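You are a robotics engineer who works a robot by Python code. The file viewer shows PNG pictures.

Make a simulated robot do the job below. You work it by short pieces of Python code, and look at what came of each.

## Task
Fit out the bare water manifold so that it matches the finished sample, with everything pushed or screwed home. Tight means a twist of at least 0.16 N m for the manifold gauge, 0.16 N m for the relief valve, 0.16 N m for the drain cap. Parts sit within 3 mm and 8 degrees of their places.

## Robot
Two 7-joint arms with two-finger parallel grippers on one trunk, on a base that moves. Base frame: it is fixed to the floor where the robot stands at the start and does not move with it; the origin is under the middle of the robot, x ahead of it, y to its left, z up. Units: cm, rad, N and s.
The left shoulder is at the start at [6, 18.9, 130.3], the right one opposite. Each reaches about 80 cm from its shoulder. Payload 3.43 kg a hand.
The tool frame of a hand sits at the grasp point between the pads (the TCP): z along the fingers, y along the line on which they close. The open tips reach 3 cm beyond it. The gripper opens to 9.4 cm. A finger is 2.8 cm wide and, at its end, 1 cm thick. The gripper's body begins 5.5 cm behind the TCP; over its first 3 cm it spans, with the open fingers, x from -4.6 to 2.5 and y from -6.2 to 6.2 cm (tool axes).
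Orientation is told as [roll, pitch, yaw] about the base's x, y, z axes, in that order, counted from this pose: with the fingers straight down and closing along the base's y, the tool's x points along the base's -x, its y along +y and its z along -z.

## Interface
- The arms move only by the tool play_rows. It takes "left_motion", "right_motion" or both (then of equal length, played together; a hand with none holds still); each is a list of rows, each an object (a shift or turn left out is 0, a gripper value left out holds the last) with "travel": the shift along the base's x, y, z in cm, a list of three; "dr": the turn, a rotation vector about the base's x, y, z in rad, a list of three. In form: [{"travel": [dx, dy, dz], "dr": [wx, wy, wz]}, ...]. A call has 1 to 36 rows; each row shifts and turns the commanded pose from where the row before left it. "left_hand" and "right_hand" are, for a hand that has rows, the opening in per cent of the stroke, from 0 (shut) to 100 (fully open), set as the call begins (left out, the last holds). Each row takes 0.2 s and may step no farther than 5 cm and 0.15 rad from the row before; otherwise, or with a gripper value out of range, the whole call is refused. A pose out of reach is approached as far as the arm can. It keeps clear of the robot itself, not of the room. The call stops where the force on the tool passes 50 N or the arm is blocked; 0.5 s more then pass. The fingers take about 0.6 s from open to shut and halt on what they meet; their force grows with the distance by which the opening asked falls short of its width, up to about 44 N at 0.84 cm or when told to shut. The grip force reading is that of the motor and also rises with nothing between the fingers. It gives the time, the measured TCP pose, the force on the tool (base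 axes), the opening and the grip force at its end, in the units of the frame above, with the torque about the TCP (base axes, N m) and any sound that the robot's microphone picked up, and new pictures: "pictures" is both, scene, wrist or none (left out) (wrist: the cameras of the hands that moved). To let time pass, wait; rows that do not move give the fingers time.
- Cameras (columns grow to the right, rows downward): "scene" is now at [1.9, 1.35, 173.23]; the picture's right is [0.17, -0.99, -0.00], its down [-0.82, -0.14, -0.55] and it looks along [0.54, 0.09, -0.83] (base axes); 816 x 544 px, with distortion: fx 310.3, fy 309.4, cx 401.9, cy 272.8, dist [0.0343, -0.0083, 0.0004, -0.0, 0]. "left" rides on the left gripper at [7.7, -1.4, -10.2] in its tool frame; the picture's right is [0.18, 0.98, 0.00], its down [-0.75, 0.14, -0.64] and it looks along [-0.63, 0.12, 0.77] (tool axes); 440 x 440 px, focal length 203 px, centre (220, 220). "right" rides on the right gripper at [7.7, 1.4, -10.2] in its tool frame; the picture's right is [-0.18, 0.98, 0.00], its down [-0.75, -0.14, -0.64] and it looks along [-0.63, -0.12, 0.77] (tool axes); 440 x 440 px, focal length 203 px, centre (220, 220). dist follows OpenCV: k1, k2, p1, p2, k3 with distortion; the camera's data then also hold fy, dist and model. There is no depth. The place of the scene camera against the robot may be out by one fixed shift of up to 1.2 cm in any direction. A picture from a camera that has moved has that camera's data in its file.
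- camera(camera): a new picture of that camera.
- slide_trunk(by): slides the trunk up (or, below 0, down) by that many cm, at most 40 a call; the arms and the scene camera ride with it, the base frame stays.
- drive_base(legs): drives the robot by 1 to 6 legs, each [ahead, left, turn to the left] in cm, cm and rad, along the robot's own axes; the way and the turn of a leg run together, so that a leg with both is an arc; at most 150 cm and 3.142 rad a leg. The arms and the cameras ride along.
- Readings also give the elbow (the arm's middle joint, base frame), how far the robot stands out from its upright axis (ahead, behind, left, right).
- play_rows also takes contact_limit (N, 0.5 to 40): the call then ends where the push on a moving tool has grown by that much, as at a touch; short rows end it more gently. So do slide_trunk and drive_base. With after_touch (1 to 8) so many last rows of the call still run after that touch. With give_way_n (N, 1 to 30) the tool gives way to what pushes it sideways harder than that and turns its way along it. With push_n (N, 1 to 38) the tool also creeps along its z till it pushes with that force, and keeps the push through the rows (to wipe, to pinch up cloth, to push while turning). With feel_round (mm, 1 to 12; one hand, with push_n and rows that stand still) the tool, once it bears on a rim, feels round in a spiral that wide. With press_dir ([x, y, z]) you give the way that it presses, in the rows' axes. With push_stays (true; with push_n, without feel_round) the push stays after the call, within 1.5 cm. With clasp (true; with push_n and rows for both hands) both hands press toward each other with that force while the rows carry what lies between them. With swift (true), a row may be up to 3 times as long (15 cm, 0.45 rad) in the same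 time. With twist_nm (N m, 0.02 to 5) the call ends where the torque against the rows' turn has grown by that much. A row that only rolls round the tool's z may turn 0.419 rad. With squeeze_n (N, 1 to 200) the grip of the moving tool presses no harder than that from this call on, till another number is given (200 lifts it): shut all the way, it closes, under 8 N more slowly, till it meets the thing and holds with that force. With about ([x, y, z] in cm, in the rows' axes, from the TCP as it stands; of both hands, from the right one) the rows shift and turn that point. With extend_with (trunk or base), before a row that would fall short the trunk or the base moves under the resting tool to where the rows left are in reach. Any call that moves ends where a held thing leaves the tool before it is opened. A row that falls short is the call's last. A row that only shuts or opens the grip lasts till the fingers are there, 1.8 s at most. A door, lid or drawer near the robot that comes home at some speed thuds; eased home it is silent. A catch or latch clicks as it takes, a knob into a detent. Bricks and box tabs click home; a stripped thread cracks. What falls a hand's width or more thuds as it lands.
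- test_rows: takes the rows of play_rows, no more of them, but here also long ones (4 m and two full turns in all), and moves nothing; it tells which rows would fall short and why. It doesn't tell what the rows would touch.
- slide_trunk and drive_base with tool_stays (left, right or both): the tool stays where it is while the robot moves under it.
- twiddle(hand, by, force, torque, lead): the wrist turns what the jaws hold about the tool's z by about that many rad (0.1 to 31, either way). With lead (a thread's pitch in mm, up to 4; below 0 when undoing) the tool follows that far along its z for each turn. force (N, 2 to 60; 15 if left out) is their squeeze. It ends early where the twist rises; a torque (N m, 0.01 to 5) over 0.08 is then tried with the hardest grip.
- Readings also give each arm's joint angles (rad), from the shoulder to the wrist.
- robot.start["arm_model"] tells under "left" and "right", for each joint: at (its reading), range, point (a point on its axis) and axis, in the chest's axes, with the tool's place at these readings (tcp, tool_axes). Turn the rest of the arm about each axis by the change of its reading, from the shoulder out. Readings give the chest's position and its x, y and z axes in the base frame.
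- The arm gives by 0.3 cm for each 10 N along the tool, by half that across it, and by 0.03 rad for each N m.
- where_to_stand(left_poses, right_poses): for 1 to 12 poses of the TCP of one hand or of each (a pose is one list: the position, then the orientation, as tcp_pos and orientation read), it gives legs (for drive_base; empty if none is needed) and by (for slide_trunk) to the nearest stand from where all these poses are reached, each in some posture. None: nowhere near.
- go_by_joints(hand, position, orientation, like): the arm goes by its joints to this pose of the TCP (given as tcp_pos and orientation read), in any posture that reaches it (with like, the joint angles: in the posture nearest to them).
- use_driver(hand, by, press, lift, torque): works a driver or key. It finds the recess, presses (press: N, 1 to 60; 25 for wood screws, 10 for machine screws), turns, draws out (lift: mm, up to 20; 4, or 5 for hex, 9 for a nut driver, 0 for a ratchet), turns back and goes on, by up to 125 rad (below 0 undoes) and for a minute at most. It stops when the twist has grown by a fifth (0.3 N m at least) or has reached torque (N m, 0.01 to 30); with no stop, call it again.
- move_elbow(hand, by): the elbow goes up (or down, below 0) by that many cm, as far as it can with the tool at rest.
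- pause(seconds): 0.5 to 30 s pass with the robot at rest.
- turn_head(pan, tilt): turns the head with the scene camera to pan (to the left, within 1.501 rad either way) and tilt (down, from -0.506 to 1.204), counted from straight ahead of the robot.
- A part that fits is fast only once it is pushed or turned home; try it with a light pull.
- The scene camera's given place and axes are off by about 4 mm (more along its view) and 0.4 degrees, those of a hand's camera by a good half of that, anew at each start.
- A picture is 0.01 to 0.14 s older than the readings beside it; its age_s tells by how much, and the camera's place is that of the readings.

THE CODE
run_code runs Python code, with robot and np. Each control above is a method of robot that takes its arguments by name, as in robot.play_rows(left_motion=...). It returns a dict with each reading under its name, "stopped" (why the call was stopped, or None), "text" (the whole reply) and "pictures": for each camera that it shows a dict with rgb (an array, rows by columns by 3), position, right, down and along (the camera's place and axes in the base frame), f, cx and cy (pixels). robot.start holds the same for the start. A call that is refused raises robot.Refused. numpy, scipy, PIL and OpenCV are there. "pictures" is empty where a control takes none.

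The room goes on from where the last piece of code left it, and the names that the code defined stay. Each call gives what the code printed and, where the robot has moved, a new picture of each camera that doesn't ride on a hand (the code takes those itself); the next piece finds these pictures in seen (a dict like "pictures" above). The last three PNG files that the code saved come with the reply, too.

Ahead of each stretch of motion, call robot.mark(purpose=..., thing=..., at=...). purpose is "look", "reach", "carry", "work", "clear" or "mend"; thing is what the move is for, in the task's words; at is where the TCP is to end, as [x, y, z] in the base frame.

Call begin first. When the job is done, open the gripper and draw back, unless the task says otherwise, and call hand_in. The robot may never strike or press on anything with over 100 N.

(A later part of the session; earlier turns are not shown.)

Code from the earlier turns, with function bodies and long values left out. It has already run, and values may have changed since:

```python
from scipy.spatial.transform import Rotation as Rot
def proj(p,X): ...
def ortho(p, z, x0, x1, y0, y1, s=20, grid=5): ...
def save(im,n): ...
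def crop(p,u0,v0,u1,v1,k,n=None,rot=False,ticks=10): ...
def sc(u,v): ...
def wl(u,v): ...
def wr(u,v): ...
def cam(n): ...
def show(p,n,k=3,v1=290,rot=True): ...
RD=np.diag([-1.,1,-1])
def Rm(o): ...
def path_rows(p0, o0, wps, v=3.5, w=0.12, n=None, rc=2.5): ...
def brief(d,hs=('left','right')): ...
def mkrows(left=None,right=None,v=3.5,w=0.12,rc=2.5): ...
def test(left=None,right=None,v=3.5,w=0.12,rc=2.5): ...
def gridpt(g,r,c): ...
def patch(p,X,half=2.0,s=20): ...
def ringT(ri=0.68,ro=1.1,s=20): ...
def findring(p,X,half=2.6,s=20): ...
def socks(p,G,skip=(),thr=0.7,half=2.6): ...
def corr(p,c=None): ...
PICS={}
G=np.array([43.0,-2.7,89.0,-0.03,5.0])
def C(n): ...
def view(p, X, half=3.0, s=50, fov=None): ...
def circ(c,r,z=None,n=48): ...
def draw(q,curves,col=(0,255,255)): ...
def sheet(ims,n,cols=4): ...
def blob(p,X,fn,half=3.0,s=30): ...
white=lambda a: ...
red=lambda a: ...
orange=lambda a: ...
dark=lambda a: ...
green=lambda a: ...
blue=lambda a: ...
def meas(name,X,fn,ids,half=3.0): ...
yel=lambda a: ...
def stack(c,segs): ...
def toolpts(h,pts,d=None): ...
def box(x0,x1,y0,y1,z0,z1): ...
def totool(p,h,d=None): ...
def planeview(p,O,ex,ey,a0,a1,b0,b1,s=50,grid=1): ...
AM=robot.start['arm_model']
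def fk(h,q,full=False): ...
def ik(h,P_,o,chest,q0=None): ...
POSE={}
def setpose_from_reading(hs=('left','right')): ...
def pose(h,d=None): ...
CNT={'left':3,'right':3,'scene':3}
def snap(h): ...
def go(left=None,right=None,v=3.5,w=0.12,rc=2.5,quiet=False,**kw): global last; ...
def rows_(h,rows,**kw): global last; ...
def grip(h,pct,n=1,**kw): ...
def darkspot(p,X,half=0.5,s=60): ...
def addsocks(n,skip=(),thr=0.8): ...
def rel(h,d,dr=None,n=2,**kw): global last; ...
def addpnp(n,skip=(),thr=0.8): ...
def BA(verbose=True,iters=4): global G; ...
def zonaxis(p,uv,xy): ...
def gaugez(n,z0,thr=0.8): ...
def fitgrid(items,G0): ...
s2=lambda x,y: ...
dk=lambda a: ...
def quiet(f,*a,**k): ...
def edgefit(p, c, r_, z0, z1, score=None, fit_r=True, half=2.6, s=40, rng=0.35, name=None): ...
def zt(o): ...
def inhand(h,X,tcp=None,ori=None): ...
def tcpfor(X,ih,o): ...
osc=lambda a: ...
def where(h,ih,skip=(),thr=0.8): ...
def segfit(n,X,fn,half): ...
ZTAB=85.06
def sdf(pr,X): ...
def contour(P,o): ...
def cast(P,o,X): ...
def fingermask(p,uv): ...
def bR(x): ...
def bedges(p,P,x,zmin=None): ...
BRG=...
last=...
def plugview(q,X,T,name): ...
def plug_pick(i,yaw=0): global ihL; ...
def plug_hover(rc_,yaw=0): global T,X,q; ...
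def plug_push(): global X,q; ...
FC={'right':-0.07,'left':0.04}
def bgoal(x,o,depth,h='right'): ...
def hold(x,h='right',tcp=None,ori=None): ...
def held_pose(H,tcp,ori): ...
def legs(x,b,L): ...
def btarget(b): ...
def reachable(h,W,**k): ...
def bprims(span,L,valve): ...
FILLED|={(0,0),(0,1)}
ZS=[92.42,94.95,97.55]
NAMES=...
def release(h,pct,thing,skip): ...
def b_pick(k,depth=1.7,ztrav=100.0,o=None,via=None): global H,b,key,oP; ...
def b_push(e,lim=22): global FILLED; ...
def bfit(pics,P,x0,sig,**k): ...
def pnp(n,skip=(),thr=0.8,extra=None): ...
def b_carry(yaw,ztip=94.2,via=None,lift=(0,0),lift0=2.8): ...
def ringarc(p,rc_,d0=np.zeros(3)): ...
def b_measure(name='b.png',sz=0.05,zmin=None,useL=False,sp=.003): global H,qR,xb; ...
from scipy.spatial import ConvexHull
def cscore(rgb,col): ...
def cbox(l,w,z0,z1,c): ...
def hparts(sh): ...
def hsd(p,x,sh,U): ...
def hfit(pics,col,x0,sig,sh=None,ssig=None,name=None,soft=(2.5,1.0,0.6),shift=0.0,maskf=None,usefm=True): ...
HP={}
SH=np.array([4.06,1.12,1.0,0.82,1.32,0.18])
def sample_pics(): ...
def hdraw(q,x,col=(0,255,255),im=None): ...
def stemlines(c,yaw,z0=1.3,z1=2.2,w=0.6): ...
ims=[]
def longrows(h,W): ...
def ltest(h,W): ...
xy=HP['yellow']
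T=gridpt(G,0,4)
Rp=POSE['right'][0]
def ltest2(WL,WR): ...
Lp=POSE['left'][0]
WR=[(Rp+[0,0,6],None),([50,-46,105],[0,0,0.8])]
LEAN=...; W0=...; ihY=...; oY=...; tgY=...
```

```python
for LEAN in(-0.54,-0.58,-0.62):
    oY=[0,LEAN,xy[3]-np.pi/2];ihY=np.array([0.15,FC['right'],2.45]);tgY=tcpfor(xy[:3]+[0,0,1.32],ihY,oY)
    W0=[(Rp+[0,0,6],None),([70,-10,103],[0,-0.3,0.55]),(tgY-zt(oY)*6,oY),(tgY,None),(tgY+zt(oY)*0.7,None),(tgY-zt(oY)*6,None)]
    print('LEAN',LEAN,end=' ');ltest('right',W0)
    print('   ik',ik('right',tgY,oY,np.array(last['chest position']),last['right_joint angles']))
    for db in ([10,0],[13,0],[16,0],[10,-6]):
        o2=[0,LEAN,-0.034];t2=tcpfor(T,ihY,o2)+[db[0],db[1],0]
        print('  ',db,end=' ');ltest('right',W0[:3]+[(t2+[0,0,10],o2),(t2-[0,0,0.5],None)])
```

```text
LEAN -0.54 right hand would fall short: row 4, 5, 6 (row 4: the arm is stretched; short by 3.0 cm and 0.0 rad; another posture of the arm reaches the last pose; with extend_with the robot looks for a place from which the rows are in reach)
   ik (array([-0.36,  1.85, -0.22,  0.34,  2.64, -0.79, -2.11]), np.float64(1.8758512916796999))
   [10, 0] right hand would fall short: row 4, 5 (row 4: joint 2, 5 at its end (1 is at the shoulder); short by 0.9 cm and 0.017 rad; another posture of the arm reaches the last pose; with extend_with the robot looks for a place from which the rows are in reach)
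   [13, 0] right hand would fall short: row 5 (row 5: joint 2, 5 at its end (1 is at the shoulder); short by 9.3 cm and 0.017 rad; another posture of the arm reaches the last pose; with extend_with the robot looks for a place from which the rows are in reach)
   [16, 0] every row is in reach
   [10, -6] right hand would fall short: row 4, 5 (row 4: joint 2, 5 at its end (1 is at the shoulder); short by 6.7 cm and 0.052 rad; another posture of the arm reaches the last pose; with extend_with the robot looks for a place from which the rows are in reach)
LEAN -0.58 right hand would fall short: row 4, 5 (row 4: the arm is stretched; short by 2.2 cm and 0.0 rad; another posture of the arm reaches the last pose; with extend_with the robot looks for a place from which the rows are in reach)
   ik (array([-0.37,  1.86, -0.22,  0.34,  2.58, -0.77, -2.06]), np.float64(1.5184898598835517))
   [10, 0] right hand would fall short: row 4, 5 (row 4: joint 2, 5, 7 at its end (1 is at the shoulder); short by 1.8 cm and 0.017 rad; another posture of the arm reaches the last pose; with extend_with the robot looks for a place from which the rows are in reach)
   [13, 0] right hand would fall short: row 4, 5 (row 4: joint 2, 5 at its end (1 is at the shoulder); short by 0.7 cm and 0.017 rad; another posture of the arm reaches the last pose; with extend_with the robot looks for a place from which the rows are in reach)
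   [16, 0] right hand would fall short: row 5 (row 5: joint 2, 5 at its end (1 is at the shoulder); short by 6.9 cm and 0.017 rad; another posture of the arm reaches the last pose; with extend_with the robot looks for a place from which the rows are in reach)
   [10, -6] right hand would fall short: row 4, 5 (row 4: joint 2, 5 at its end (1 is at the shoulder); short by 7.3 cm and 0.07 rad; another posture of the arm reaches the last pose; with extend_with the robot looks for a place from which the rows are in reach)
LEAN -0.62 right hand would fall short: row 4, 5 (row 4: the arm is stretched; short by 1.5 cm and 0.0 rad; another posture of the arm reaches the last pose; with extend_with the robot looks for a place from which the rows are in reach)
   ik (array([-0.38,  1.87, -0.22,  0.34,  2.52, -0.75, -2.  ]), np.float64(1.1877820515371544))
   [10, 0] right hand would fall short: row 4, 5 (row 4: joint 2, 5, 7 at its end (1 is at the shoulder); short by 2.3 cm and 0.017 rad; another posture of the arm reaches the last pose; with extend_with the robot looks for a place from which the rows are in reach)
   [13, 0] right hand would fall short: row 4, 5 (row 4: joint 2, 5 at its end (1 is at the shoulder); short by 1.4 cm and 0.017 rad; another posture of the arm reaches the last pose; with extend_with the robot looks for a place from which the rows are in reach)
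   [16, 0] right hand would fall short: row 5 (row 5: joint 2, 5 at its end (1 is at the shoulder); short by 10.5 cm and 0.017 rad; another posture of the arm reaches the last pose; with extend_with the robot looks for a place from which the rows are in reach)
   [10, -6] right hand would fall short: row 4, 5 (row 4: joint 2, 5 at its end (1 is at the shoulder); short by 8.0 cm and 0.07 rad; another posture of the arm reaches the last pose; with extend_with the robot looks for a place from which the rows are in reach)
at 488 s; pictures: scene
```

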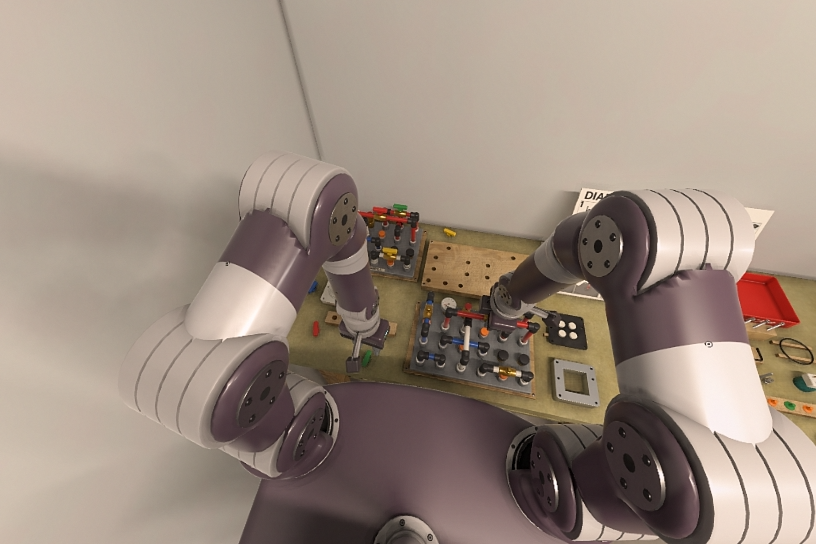

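```python
def fingerboxes(tcp,o,w,h='left'):
    R=Rm(o)@RD;out=[]
    for s in(-1,1): out+=[tcp+l@R.T for l in box(-1.4,1.4,FC[h]+s*w/2,FC[h]+s*(w/2+1.2),0.3,3)]
    return out
OH={'green':[0,-0.15,HP['green'][3]-np.pi/2],'red':[0,-0.15,HP['red'][3]+np.pi/2],'blue':[0,-0.32,HP['blue'][3]+np.pi/2],'yellow':[0,-0.57,HP['yellow'][3]-np.pi/2]}
IH={'green':np.array([0,FC['left'],2.25]),'red':np.array([0,FC['left'],2.25]),'blue':np.array([0.15,FC['left'],2.35]),'yellow':np.array([0.25,FC['left'],2.48])}
def hgoal(col,x): return tcpfor(x[:3]+[0,0,1.32],IH[col],OH[col])
ims=[]
for col,ks in(('green',('L49','L0')),('red',('L15','L1')),('blue',('L14','L1')),('yellow',('L2','R45'))):
    t=hgoal(col,HP[col]);fb=fingerboxes(t,OH[col],5.1);V=np.vstack(fb);print(col,t,'lowest',V[:,2].min(),'xmax',V[:,0].max(),'ymax',V[:,1].max())
    for k in ks: ims.append(draw(view(C(k),HP[col][:3]+[0,0,1],7,22),fb))
sheet(ims,'a.png',4)
```

```text
green [42.27 11.26 88.62] lowest 85.44403881356246 xmax 46.231264182487145 ymax 13.206341984137865
red [48.04 25.93 88.7 ] lowest 85.52645321626242 xmax 51.97955813648411 ymax 28.711843514729473
blue [60.11 30.86 88.66] lowest 85.37113751754356 xmax 64.32953038632601 ymax 34.17117030930749
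yellow [87.09 -6.14 88.58] lowest 85.29557024114338 xmax 91.12325190927733 ymax -2.2447950439912945
at 488 s; pictures: a.png
```

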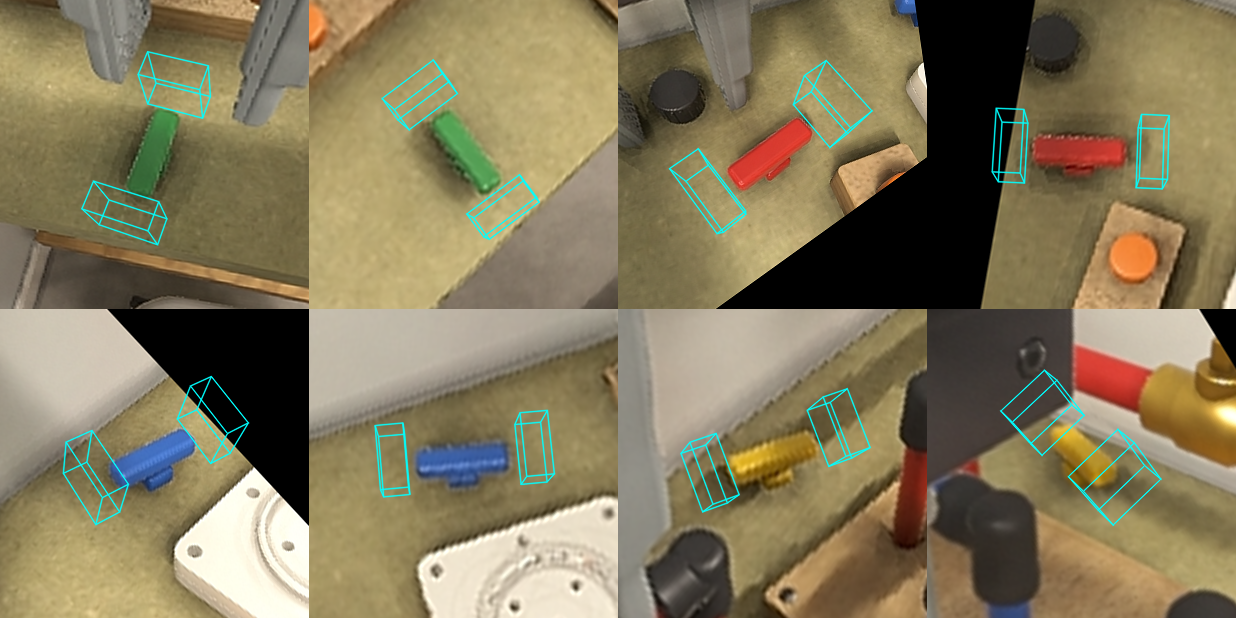

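```python
def stem(col):
    rc_,z,yw={'green':((3,4),94.95,G[3]+np.pi/2),'red':((2,3),97.55,G[3]+np.pi/2),'blue':((2,0),94.95,G[3]),'yellow':((0,4),92.42,G[3]+np.pi/2)}[col]
    g=gridpt(G,*rc_);return np.array([g[0],g[1],z,yw,0,0])
PARK=[50,-46,105]
WR=[(Rp+[0,-0.6,6],None),(PARK,[0,0,1.2])]
Lp=POSE['left'][0];tg=hgoal('green',HP['green']);oG=OH['green'];o2=[0,-0.15,G[3]];t2=tcpfor(stem('green')[:3]+[0,0,1.35+1.32],IH['green'],o2)
ltest2([(Lp+[0.5,0.7,0.2],[0,-0.05,-0.9]),(tg-zt(oG)*4,oG),(tg,None),(tg+[2,0,12],None),([52,-2,107],[0,-0.15,-1.0]),(t2+[0,0,7],o2),(t2,None)],WR)
release('right',33,NAMES['rl'],FILLED)
Rp=POSE['right'][0];up=-zt(POSE['right'][1])
robot.mark(purpose='clear',thing=NAMES['rl'],at=PARK)
go(right=[(Rp+[0,0,6.5],None),(PARK,[0,0,1.2])],v=3.8,rc=2.5)
n=snap('right');show(PICS[n],'r.png')
```

```text
every row is in reach
right pos [52.46, -17.88, 99.18] ori [-0.187, -0.006, 1.539] F [0.3, -0.1, -0.1] M [-0.01, -0.01, 0.02] w 3.12 gf 0.1
  t 489.1 stopped: None | right joints allow a turn about the tool's z of: [4.189, -4.363]
R81 tcp [ 52.45 -17.72  99.11] ori [-0.188, -0.005, 1.542] cam-reading [-0.01  0.16 -0.07] cam-pred [ 0.07  0.18 -0.09]
right pos [50.06, -46.29, 104.91] ori [0.002, 0.005, 1.202] F [0.5, -0.5, -0.7] M [0.04, 0.01, 0.0] w 3.12 gf 0.0
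  t 491.8 stopped: None | right joints allow a turn about the tool's z of: [4.887, -1.047]
R82 tcp [ 49.99 -46.15 105.02] ori [0.001, 0.005, 1.202] cam-reading [-0.07  0.14  0.11] cam-pred [-0.01 -0.15  0.02]
at 492 s; pictures: scene, r.png
```

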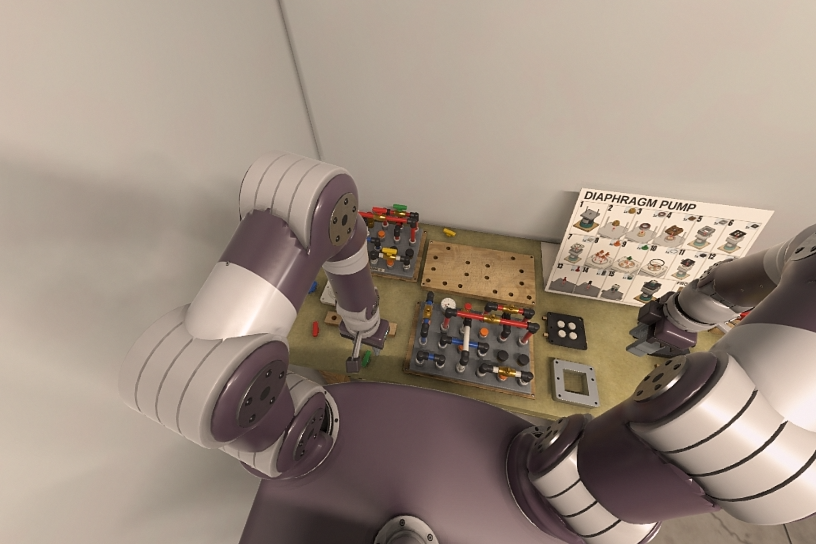

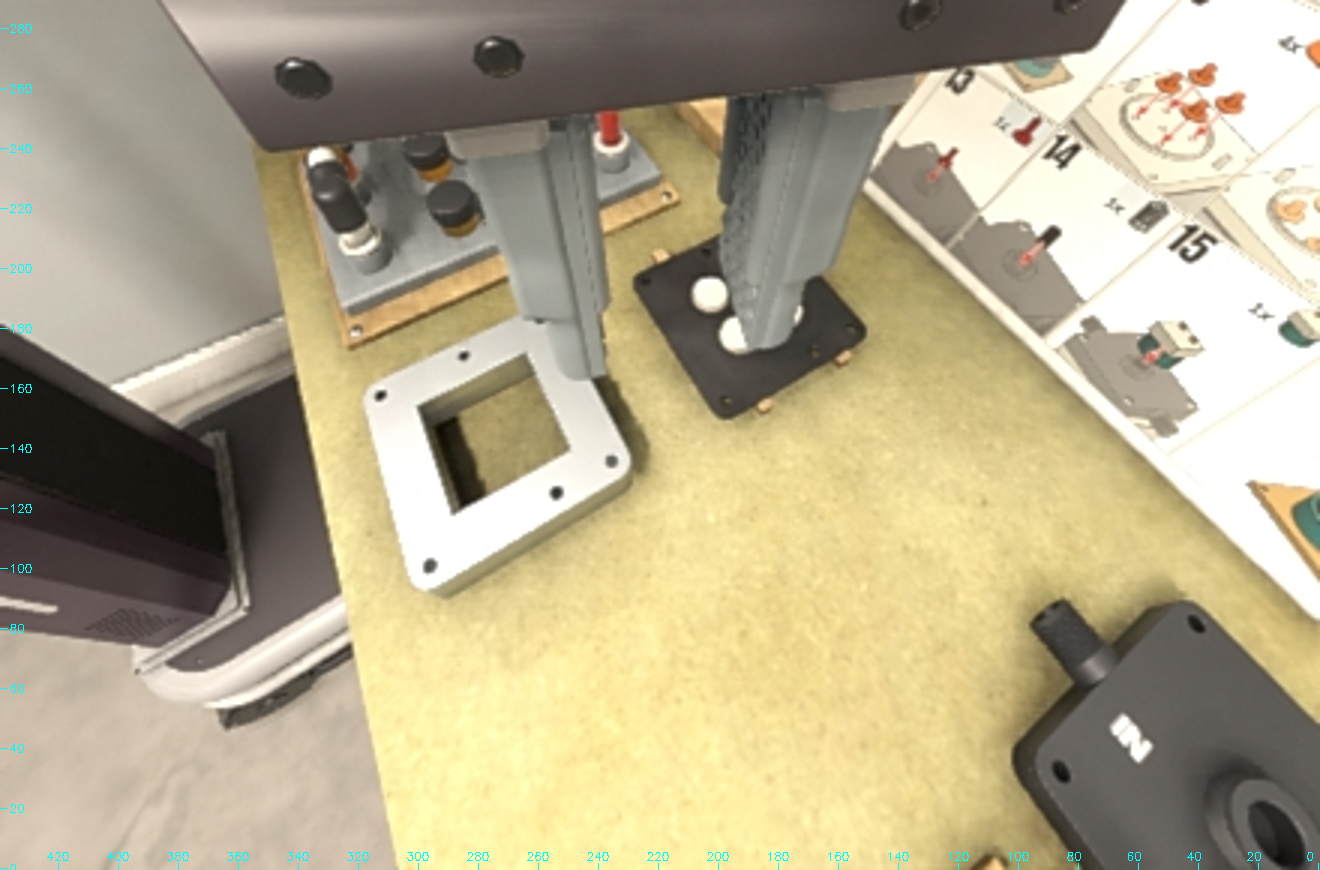

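```python
HN={c:c+' valve handle' for c in HP}
def h_see(col,x0,sig,name='a.png'):
    n=snap('left');p=C(n);x,_,a,sd=hfit([p],col,x0,sig,name=name);print('  ',col,np.round(x,3).tolist(),'dil',round(a[0,2],2),'sd',np.round(sd,3));return x,sd,n
def h_reach(col,W0,**kw):
    global hx
    tg=hgoal(col,HP[col]);o=OH[col];up=-zt(o);W=W0+[(tg+up*5.5,o),(tg+up*2.6,None)]
    if not reachable('left',W+[(tg,None)],rc=2.5): return False
    robot.mark(purpose='reach',thing=HN[col],at=tg.tolist())
    go(left=W,rc=2.5,v=3.8,left_hand=55,**kw)
    hx,sd,n=h_see(col,HP[col],[.4,.4,.03,.05,1e-4,1e-4]);print('moved',hx[:4]-HP[col][:4]);return np.linalg.norm(hx[:2]-HP[col][:2])<0.6
def h_down(col):
    global hx,hih
    o=OH[col];up=-zt(o);want=hx[3]+(np.pi/2 if o[2]>HP[col][3] else -np.pi/2);o=OH[col]=[0,o[1],want]
    tg=hgoal(col,hx);d=tg-POSE['left'][0];dl=d-up*(d@up);dr=Rot.from_matrix(Rm(o)@Rm(POSE['left'][1]).T).as_rotvec()
    rel('left',d-0.15*dl,dr*0.85,n=4)
    hx,sd,n=h_see(col,hx,[.3,.3,.03,.03,1e-4,1e-4],'b.png');hih=inhand('left',hx[:3]+[0,0,1.32]);print('in hand',hih,'want',IH[col],'yaw err',(hx[3]-POSE['left'][1][2])%np.pi-np.pi/2)
    return abs(hih[1]-FC['left'])<0.3
def h_shut(col):
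    global hx,HH
    ey=hih[1]-FC['left']
    if abs(ey)>0.1: rel('left',(Rm(OH[col])@RD)[:,1]*ey*0.9,n=1)
    grip('left',34)
    n=snap('left');x0=hx.copy();x0[:2]=toolpts('left',[hih[0],FC['left'],hih[2]])[:2]
    hx,_,a,sd=hfit([C(n)],col,x0,[.1,.1,.04,.02,.03,.01],name='c.png');HH=hold(hx,'left');print(np.round(hx,3).tolist(),'held',HH[0],np.round(sd,3))
    return 3.6<last['left_width']<4.3
Lp=POSE['left'][0]
ok=h_reach('green',[(Lp+[0.3,0.9,-0.3],[0,-0.08,-1.1])])
print(ok)
```

```text
left pos [42.03, 11.75, 91.27] ori [0.0, -0.151, -1.738] F [-0.3, -0.4, 1.2] M [0.02, -0.02, 0.01] w 5.17 gf 0.2
  t 495.5 stopped: None | left joints allow a turn about the tool's z of: [0.698, -6.283]
L54 tcp [42.22 11.59 91.25] ori [0.0, -0.151, -1.74] cam-reading [ 0.19 -0.16 -0.02] cam-pred [-0.12 -0.05  0.06]
   green [42.316, 11.066, 85.07, -0.179, 0.0, -0.0] dil 0.19 sd [0.01 0.02 0.03 0.01 0.   0.  ]
moved [ 0.06  0.15 -0.   -0.01]
True
at 495 s; pictures: scene, a.png
```

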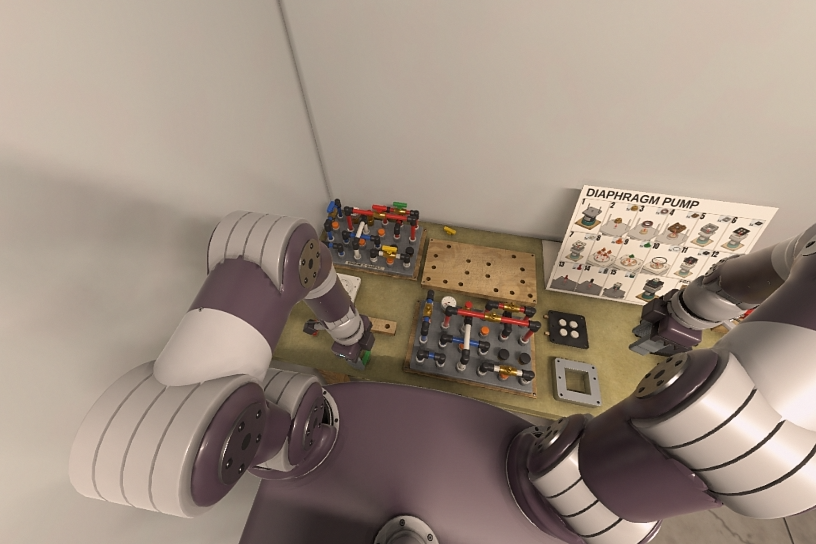

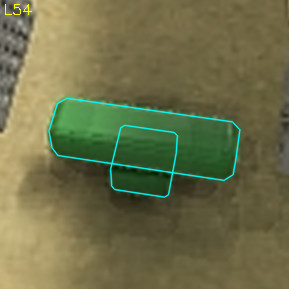

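```python
col='green'
if h_down(col):
    ok=h_shut(col);print(ok)
show(PICS['L%d'%(CNT['left']-1)],'r.png')
print(last['left_joint angles'])
```

```text
left pos [42.04, 11.36, 88.53] ori [-0.002, -0.15, -1.745] F [-0.3, 0.7, -0.2] M [0.0, -0.04, 0.0] w 5.17 gf 0.1
  t 496.6 stopped: None | left joints allow a turn about the tool's z of: [0.349, -6.283]
L55 tcp [42.25 11.46 88.57] ori [-0.002, -0.15, -1.747] cam-reading [0.21 0.1  0.04] cam-pred [-0.06  0.09 -0.05]
   green [42.286, 11.022, 85.058, -0.18, 0.0, -0.0] dil 0.27 sd [0.01 0.03 0.03 0.01 0.   0.  ]
in hand [-0.09  0.11  2.24] want [0.   0.04 2.25] yaw err -0.003590733183662209
left pos [42.1, 11.5, 88.62] ori [-0.002, -0.149, -1.745] F [0.2, 0.2, 0.1] M [-0.01, -0.01, 0.0] w 4.07 gf 39.0
  t 497.2 stopped: None | left joints allow a turn about the tool's z of: [0.349, -6.283]
L56 tcp [42.32 11.52 88.56] ori [-0.001, -0.15, -1.747] cam-reading [ 0.22  0.02 -0.06] cam-pred [ 0.07  0.06 -0.01]
[42.281, 11.14, 85.058, -0.167, 0.025, 0.002] held [0.15 0.03 3.52] [0.01 0.04 0.04 0.01 0.02 0.01]
True
[-0.009, -0.108, 1.644, 1.504, 0.869, 0.194, -2.597]
at 497 s; pictures: scene, b.png, c.png, r.png
```

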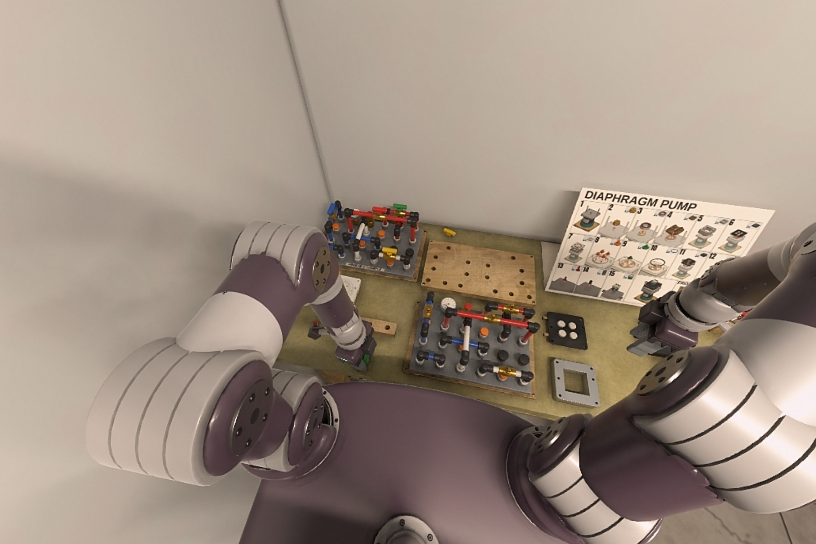

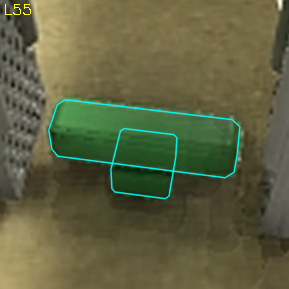

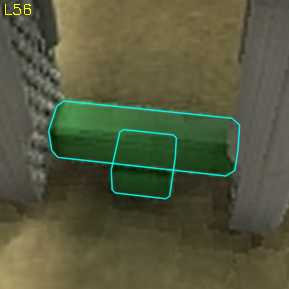

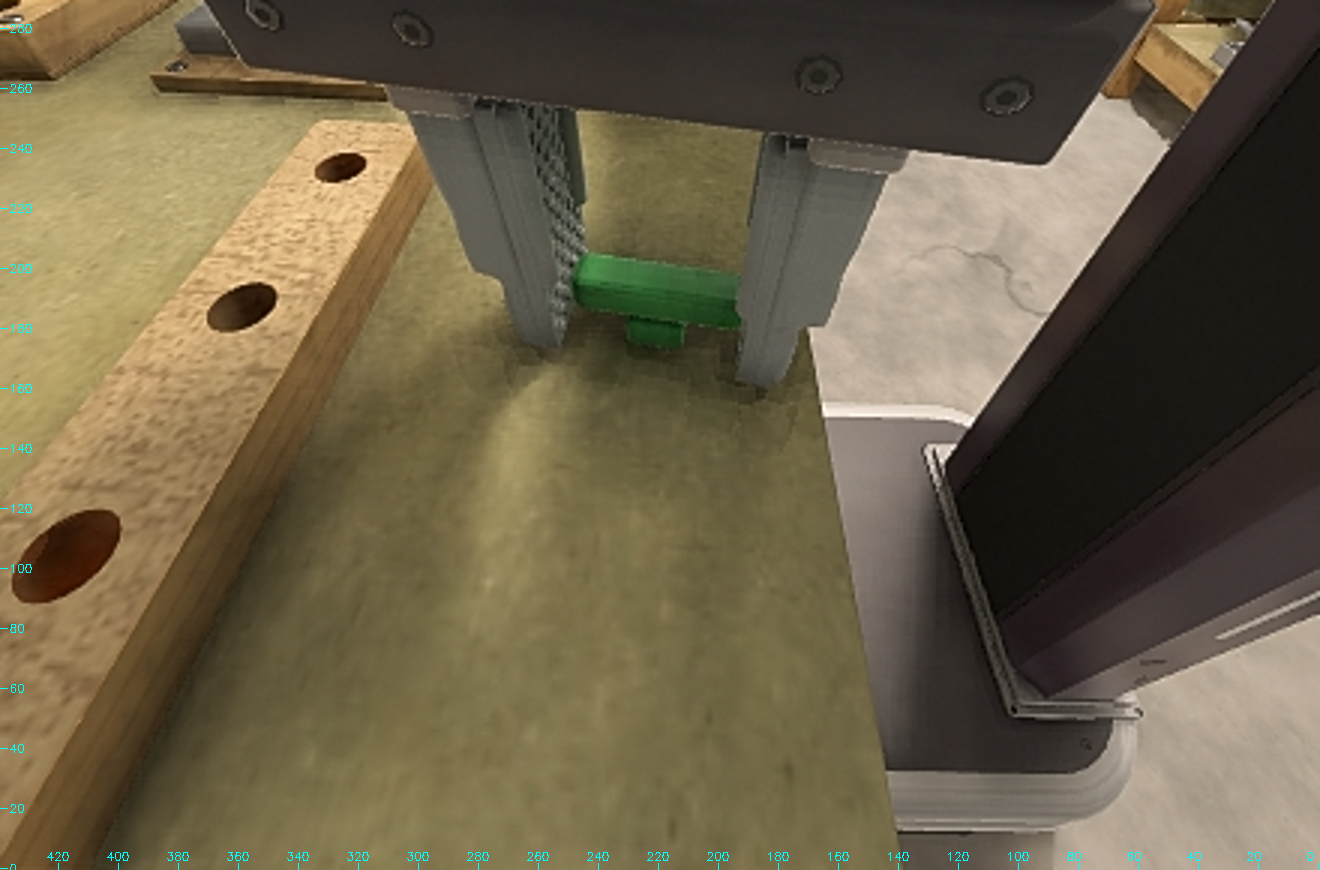

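```python
if '_fm0' not in globals(): _fm0=fingermask
def fingermask(p,uv):
    m=_fm0(p,uv)
    for P in p.get('hide',[]):
        eq=ConvexHull(proj(p,P)).equations;m=m|((uv@eq[:,:2].T+eq[:,2]).max(1)<1.8)
    return m
def bnom(k):
    bb=BRG[k];Tm,A,B=btarget(bb);return np.array([Tm[0],Tm[1],ZS[bb['lv']],np.arctan2(*(A-B)[1::-1]),0,0])
def world_prims(O):
    out=[]
    for i,k in enumerate(BRG):
        x=bnom(k);R=bR(x)
        for t,a,b_,r_,lab in BRG[k]['P']: out.append((t,x[:3]+R@a-O,None if b_ is None else x[:3]+R@b_-O,r_,lab+3*i))
    return out
VB={'green':'rv','red':'rl','blue':'bv','yellow':'wv'};SEATED={}
OFFW=np.zeros(3)
def hworld(x): return [x[:3]+P@bR(x).T for P in hparts(SH)]
def h_measure(col,name='a.png',refit=True,sz=0.12,sxy=0.3):
    global HH,vx,hx,pL
    n=snap('left');p=dict(C(n));hx=held_pose(HH,p['tcp'],p['ori'])
    if refit:
        x1,_,a,sd=hfit([p],col,hx,[.04,.04,.02,.01,.02,.01]);print('   in-hand change',np.round(x1-hx,3).tolist())
    p['hide']=hworld(hx)+sum([hworld(v) for v in SEATED.values()],[]);pL=p
    s=stem(col);O=s[:3]
    xw,sdw=bfit([p],world_prims(O),np.r_[O+OFFW,0,0,0],[sxy,sxy,sz,.004,.003,.003],zmin=89.4,name='b.png')
    x0=bnom(VB[col]);x0[:3]=xw[:3];x0[3]+=xw[3]
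    vx,sd=bfit([p],BRG[VB[col]]['P'],x0,[.1,.1,.02,.006,.005,.003],zmin=s[2]-1.2,rngs=(2.5,2))
    print('   manifold off',np.round(xw-np.r_[O,0,0,0],3).tolist(),np.round(sdw[:3],3),'valve vs manifold',np.round(vx-x0,3).tolist())
    q=view(p,vx[:3]+[0,0,2],3.6,70);im=hdraw(q,hx);q['rgb']=im;save(draw(q,stemlines(vx[:3],vx[3],1.25,2.03,0.58),(255,0,255)),name)
    e=vx[:3]-hx[:3];dy=(vx[3]-hx[3]+np.pi/2)%np.pi-np.pi/2
    print('   hub to stem xy',np.round(e[:2],3),'hub bottom over axis',round(-e[2],3),'yaw',round(dy,3));return e,dy
def h_carry(col,via,yaw,hov=3.4):
    s=stem(col);o=Rot.from_matrix(Rm([0,0,yaw])@HH[1].T@RD).as_euler('xyz');P0=POSE['left'][0]
    t=tcpfor(s[:3]+OFFW+[0,0,hov],HH[0],o);W=via+[([t[0],t[1],max(t[2]+1.5,via[-1][0][2])],o),(t,None)];print('o',o)
    if not reachable('left',W+[(t-[0,0,hov-1.0],None)],rc=2.2): return None
    robot.mark(purpose='carry',thing=HN[col],at=(t-[0,0,hov-1.35]).tolist())
    go(left=W,v=3.6,rc=2.2,w=0.135)
    return h_measure(col)
x=hx.copy();x[4:]=0;x[3]=POSE['left'][1][2]+np.pi/2;HH=hold(x,'left');HH=(np.array([0.12,0.04,3.54]),HH[1])
P0=POSE['left'][0]
r_=h_carry('green',[(P0+[0,0,4],None),([46,9,103],[0,-0.15,-1.5]),([52,-3,106],[0,-0.15,-0.9])],G[3]+np.pi/2)
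```

```text
o [-0.   -0.15 -0.03]
left pos [57.07, -23.26, 101.95] ori [0.006, -0.151, -0.036] F [-1.0, 0.4, -0.5] M [0.01, 0.02, 0.0] w 4.07 gf 40.1
  t 501.2 stopped: None | left joints allow a turn about the tool's z of: [3.84, -1.92]
L57 tcp [ 57.2  -23.27 101.89] ori [0.003, -0.153, -0.038] cam-reading [ 0.13 -0.01 -0.06] cam-pred [-0.09 -0.16  0.02]
   in-hand change [0.015, 0.003, 0.002, 0.007, 0.01, 0.006]
   manifold off [0.022, 0.002, 0.01, 0.0, -0.003, -0.003] [0.   0.01 0.01] valve vs manifold [-0.023, -0.01, 0.0, 0.001, 0.001, 0.0]
   hub to stem xy [0.07 0.13] hub bottom over axis 3.408 yaw 0.005
at 501 s; pictures: scene, b.png, a.png
```

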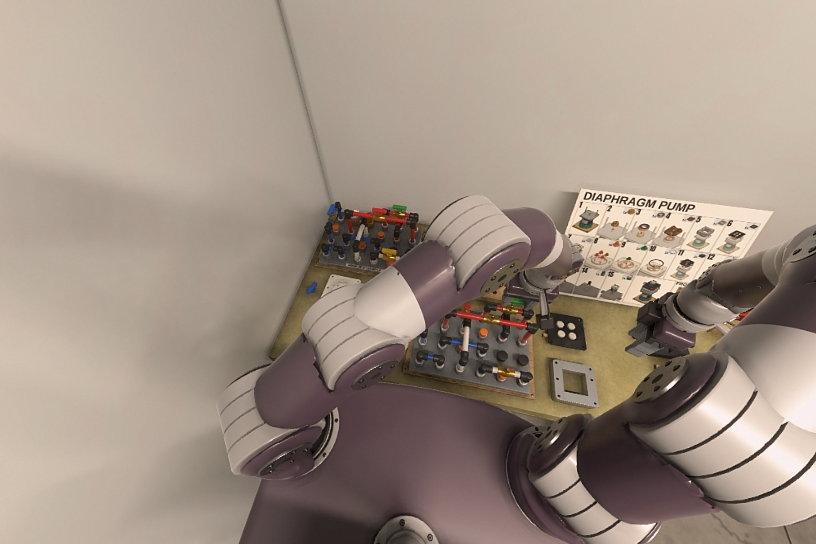

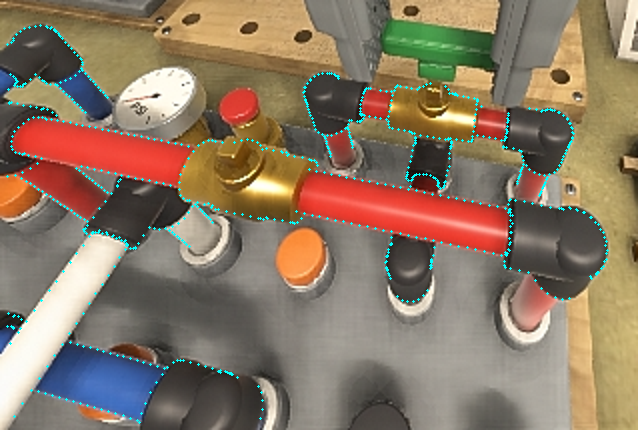

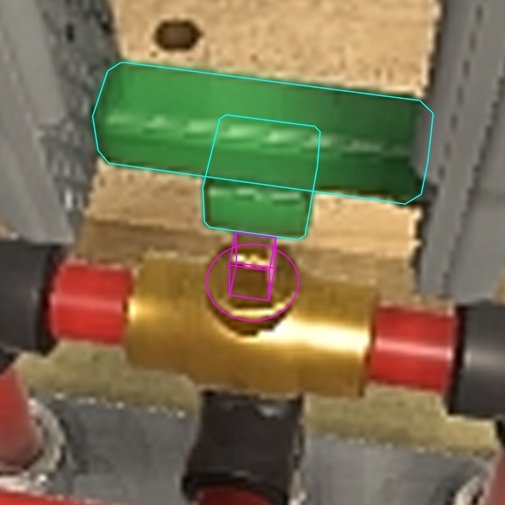

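```python
def h_lower(col,r_):
    e,dy=r_;rel('left',[0.9*e[0],0.9*e[1],e[2]+2.35],[0,0,dy*0.8] if abs(dy)>0.012 else None,n=2)
    return h_measure(col)
def h_push(col,r_,lim=16):
    e,dy=r_
    robot.mark(purpose='work',thing=HN[col],at=(POSE['left'][0]+[e[0],e[1],e[2]+1.35]).tolist())
    rows_('left',[{'travel':[0.9*e[0],0.9*e[1],-0.05]}]+[{'travel':[0,0,-0.14]}]*14,contact_limit=lim);setpose_from_reading(['left']);txt=last['text']
    return h_measure(col,'c.png'),txt
r_=h_lower('green',r_)
if np.linalg.norm(r_[0][:2])<0.15: r2,txt=h_push('green',r_)
```

```text
left pos [57.02, -23.15, 100.77] ori [0.006, -0.149, -0.036] F [-0.4, -0.2, -0.4] M [0.01, 0.02, -0.01] w 4.07 gf 39.7
  t 502.0 stopped: None | left joints allow a turn about the tool's z of: [3.84, -1.92]
L58 tcp [ 57.32 -23.15 100.86] ori [0.004, -0.153, -0.038] cam-reading [0.3  0.   0.09] cam-pred [0.05 0.   0.04]
   in-hand change [0.01, 0.001, 0.001, 0.008, 0.016, 0.007]
   manifold off [0.169, 0.074, 0.201, 0.001, -0.003, -0.005] [0.   0.01 0.01] valve vs manifold [-0.043, -0.007, 0.002, -0.0, 0.0, 0.0]
   hub to stem xy [0.08 0.08] hub bottom over axis 2.193 yaw 0.004
left pos [57.08, -23.03, 99.98] ori [0.009, -0.151, -0.04] F [-2.4, -0.8, 2.7] M [0.11, 0.07, 0.03] w 4.07 gf 40.1
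  t 505.2 stopped: stopped in row 13 (left hand): the force on the tool changed by as much as was asked; the commanded pose now lies on the row's line, as far along as the tool got | left joints allow a turn about the tool's z of: [3.84, -1.92] / heard: snap / stopped in row 13 (left hand): the force on the tool changed by as much as was asked; the commanded pose now lies on the row's line, as far along as the tool got
L59 tcp [ 57.25 -23.2   99.91] ori [0.007, -0.149, -0.041] cam-reading [ 0.17 -0.17 -0.07] cam-pred [ 0.17 -0.17 -0.07]
   in-hand change [0.023, 0.003, 0.002, 0.007, 0.006, 0.008]
   manifold off [0.038, -0.066, -0.001, -0.001, -0.002, -0.003] [0.   0.01 0.01] valve vs manifold [-0.039, -0.015, -0.002, 0.0, 0.0, -0.0]
   hub to stem xy [ 0.04 -0.02] hub bottom over axis 1.45 yaw 0.005
at 505 s; pictures: scene, a.png, b.png, c.png
```

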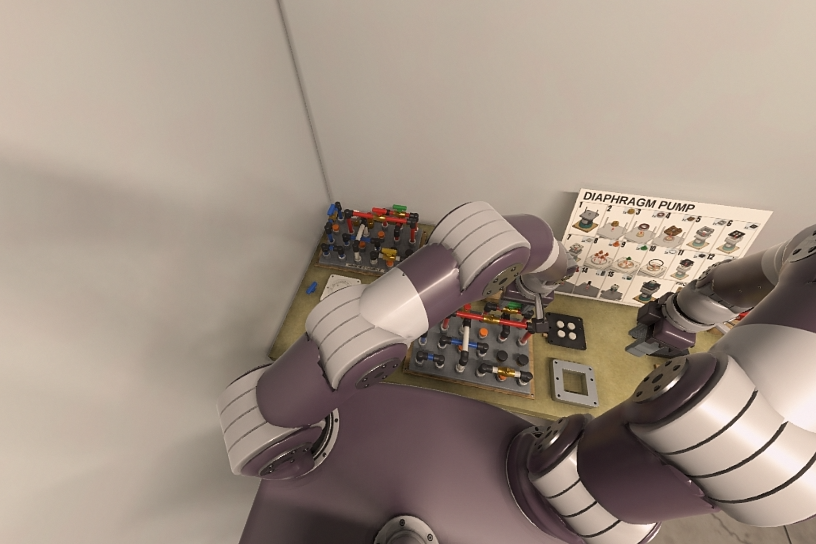

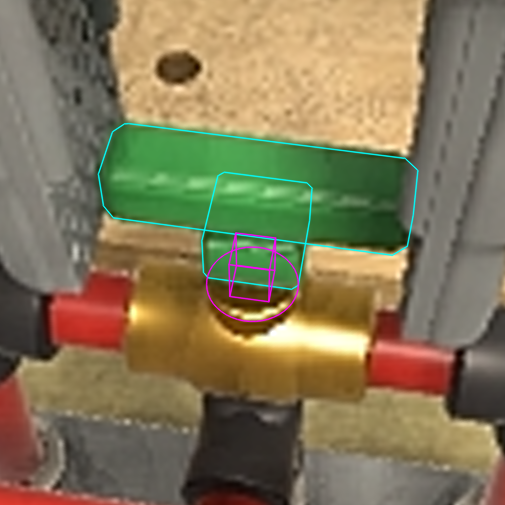

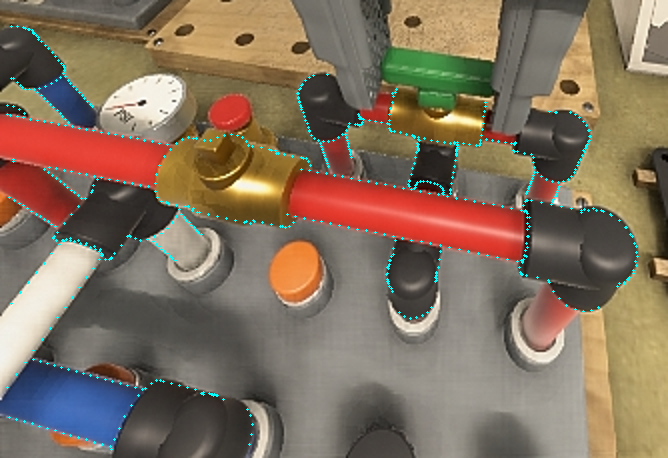

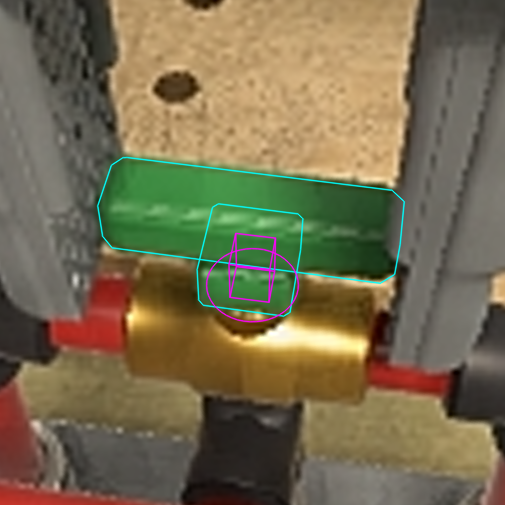

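```python
def h_release(col):
    SEATED[col]=np.r_[stem(col)[:2],stem(col)[2]+1.45,stem(col)[3:]]
    robot.mark(purpose='clear',thing=HN[col],at=(POSE['left'][0]+[0,0,5]).tolist())
    grip('left',55);snap('left')
h_release('green')
P0=POSE['left'][0]
ok=h_reach('red',[([P0[0],P0[1],105.8],None),([52,3,105.5],[0,-0.15,1.0])])
print(ok,last['left_joint angles'])
```

```text
left pos [57.24, -23.01, 99.98] ori [0.001, -0.151, -0.038] F [-1.1, -0.5, -1.2] M [-0.02, -0.03, -0.01] w 5.18 gf 0.0
  t 506.0 stopped: None | left joints allow a turn about the tool's z of: [3.84, -1.92]
L60 tcp [ 57.38 -23.16  99.87] ori [-0.0, -0.152, -0.039] cam-reading [ 0.14 -0.15 -0.11] cam-pred [ 0.13  0.04 -0.05]
left pos [48.07, 25.68, 91.35] ori [0.001, -0.148, 1.852] F [-0.4, -0.8, 0.4] M [0.0, 0.0, -0.01] w 5.18 gf 0.0
  t 510.6 stopped: None | left joints allow a turn about the tool's z of: [6.283, -1.047]
L61 tcp [48.17 25.77 91.37] ori [0.003, -0.149, 1.853] cam-reading [0.1  0.09 0.02] cam-pred [0.02 0.21 0.1 ]
   red [47.957, 26.243, 85.148, 0.291, 0.0, 0.0] dil 0.3 sd [0.01 0.02 0.03 0.01 0.   0.  ]
moved [ 0.04  0.   -0.01  0.01]
True [0.297, 0.332, 1.019, 1.686, -0.955, 0.18, 2.503]
at 511 s; pictures: scene, a.png
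```

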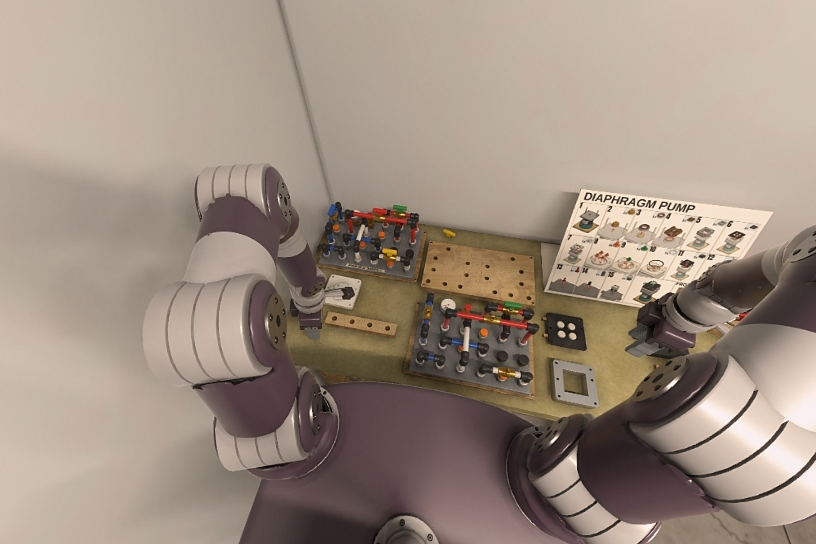

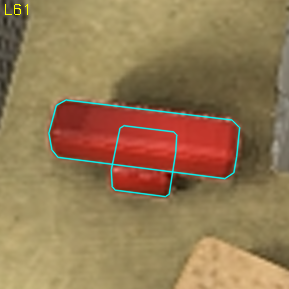

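```python
col='red';x0=hx.copy();x0[2]=ZTAB
hx,_,a,sd=hfit([C('L61')],col,x0,[.4,.4,.03,.05,1e-4,1e-4]);print(hx,last['left_elbow'])
if h_down(col):
    pre=inhand('left',hx[:3]);ok=h_shut(col);print(ok,'pre',pre)
```

```text
[47.93 26.3  85.06  0.29  0.    0.  ] [42.99, 21.05, 138.35]
left pos [47.95, 26.04, 88.72] ori [0.005, -0.149, 1.857] F [0.5, 0.8, 0.4] M [-0.02, 0.01, -0.02] w 5.18 gf 0.2
  t 511.9 stopped: None | left joints allow a turn about the tool's z of: [6.283, -1.047]
L62 tcp [48.1  25.9  88.69] ori [0.006, -0.149, 1.859] cam-reading [ 0.15 -0.14 -0.03] cam-pred [ 0.04 -0.12  0.09]
   red [47.876, 26.095, 85.044, 0.301, 0.0, -0.0] dil 0.63 sd [0.01 0.03 0.03 0.01 0.   0.  ]
in hand [0.1  0.15 2.34] want [0.   0.04 2.25] yaw err 0.013517838603812171
left pos [47.94, 26.0, 88.65] ori [0.005, -0.149, 1.857] F [-0.1, 0.4, -0.8] M [0.01, 0.03, -0.03] w 5.18 gf 0.1
  t 512.4 stopped: None | left joints allow a turn about the tool's z of: [6.283, -1.047]
left pos [47.92, 26.03, 88.69] ori [-0.001, -0.149, 1.861] F [0.2, -0.3, -0.4] M [0.0, 0.02, 0.03] w 4.07 gf 40.1
  t 513.1 stopped: None | left joints allow a turn about the tool's z of: [6.283, -1.047]
L63 tcp [48.04 26.01 88.82] ori [0.001, -0.148, 1.861] cam-reading [ 0.12 -0.02  0.13] cam-pred [0.04 0.14 0.13]
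[47.837, 26.389, 85.058, 0.309, 0.045, -0.009] held [0.14 0.09 3.79] [0.02 0.04 0.04 0.01 0.02 0.01]
True pre [0.29 0.14 3.65]
at 513 s; pictures: scene, b.png, c.png
```

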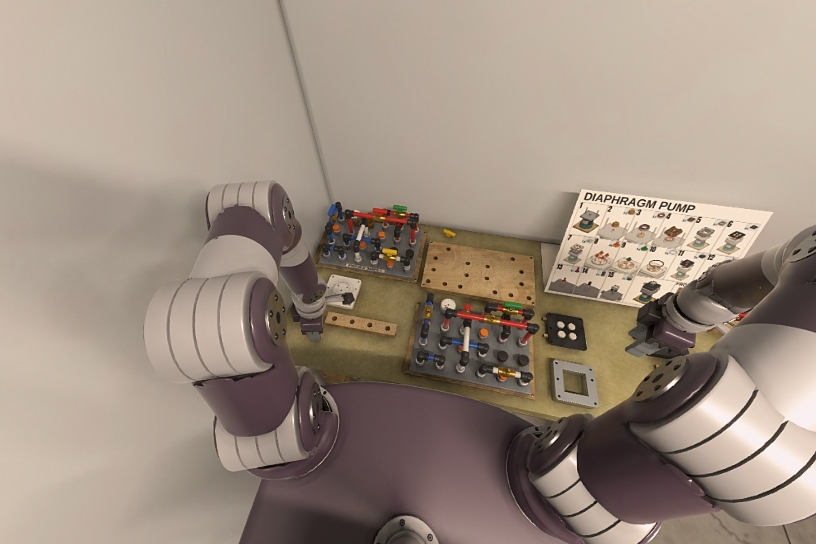

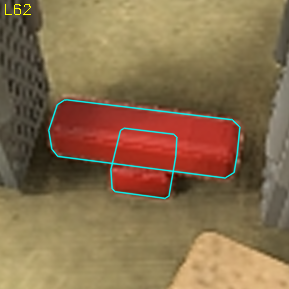

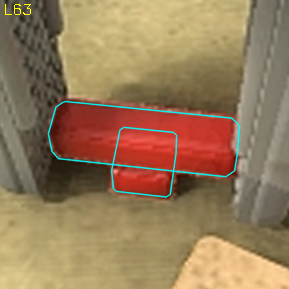

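```python
def h_held(col,n,ztcp):
    global HH,hx
    p=dict(C(n));dz=np.array([0,0,ztcp-p['tcp'][2]]);p['position']=p['position']+dz;p['tcp']=p['tcp']+dz
    x0=hx.copy();x0[2]=ZTAB;x0[4:]=0;x0[3]=hx[3]-((hx[3]-p['ori'][2])%np.pi-np.pi/2)
    x,_,a,sd=hfit([p],col,x0,[.15,.15,.005,.004,.002,.002],name='c.png');HH=hold(x,'left',p['tcp'],p['ori'])
    HH=(np.array([HH[0][0],(HH[0][1]+FC['left'])/2,HH[0][2]]),HH[1]);print(np.round(x,3).tolist(),HH[0],a)
h_held('red','L63',88.70)
P0=POSE['left'][0]
r_=h_carry('red',[(P0+[0,0,4],None),([50,17,104.5],[0,-0.15,1.5]),([52,0,107.5],[0,-0.15,0.7])],G[3]+np.pi/2 if abs(Rot.from_matrix(Rm([0,0,G[3]+np.pi/2])@HH[1].T@RD).as_euler('xyz')[2])<1 else G[3]-np.pi/2)
```

```text
[47.895, 26.253, 85.06, 0.302, 0.001, -0.001] [0.27 0.06 3.64] [[-0.   -0.    0.71]]
o [ 0.   -0.15 -0.05]
left pos [52.3, -17.98, 104.25] ori [0.0, -0.149, -0.051] F [-0.3, -0.7, -0.7] M [0.02, 0.03, 0.02] w 4.07 gf 39.8
  t 517.5 stopped: None | left joints allow a turn about the tool's z of: [4.014, -1.92]
L64 tcp [ 52.51 -18.18 104.18] ori [-0.001, -0.149, -0.051] cam-reading [ 0.21 -0.2  -0.07] cam-pred [-0.08 -0.2  -0.41]
   in-hand change [-0.015, -0.036, -0.002, -0.013, -0.018, 0.003]
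   manifold off [0.101, -0.078, -0.073, -0.001, -0.002, -0.003] [0.01 0.01 0.01] valve vs manifold [-0.011, -0.008, 0.009, 0.0, 0.001, 0.001]
   hub to stem xy [0.17 0.12] hub bottom over axis 3.052 yaw 0.005
at 517 s; pictures: scene, c.png, b.png, a.png
```

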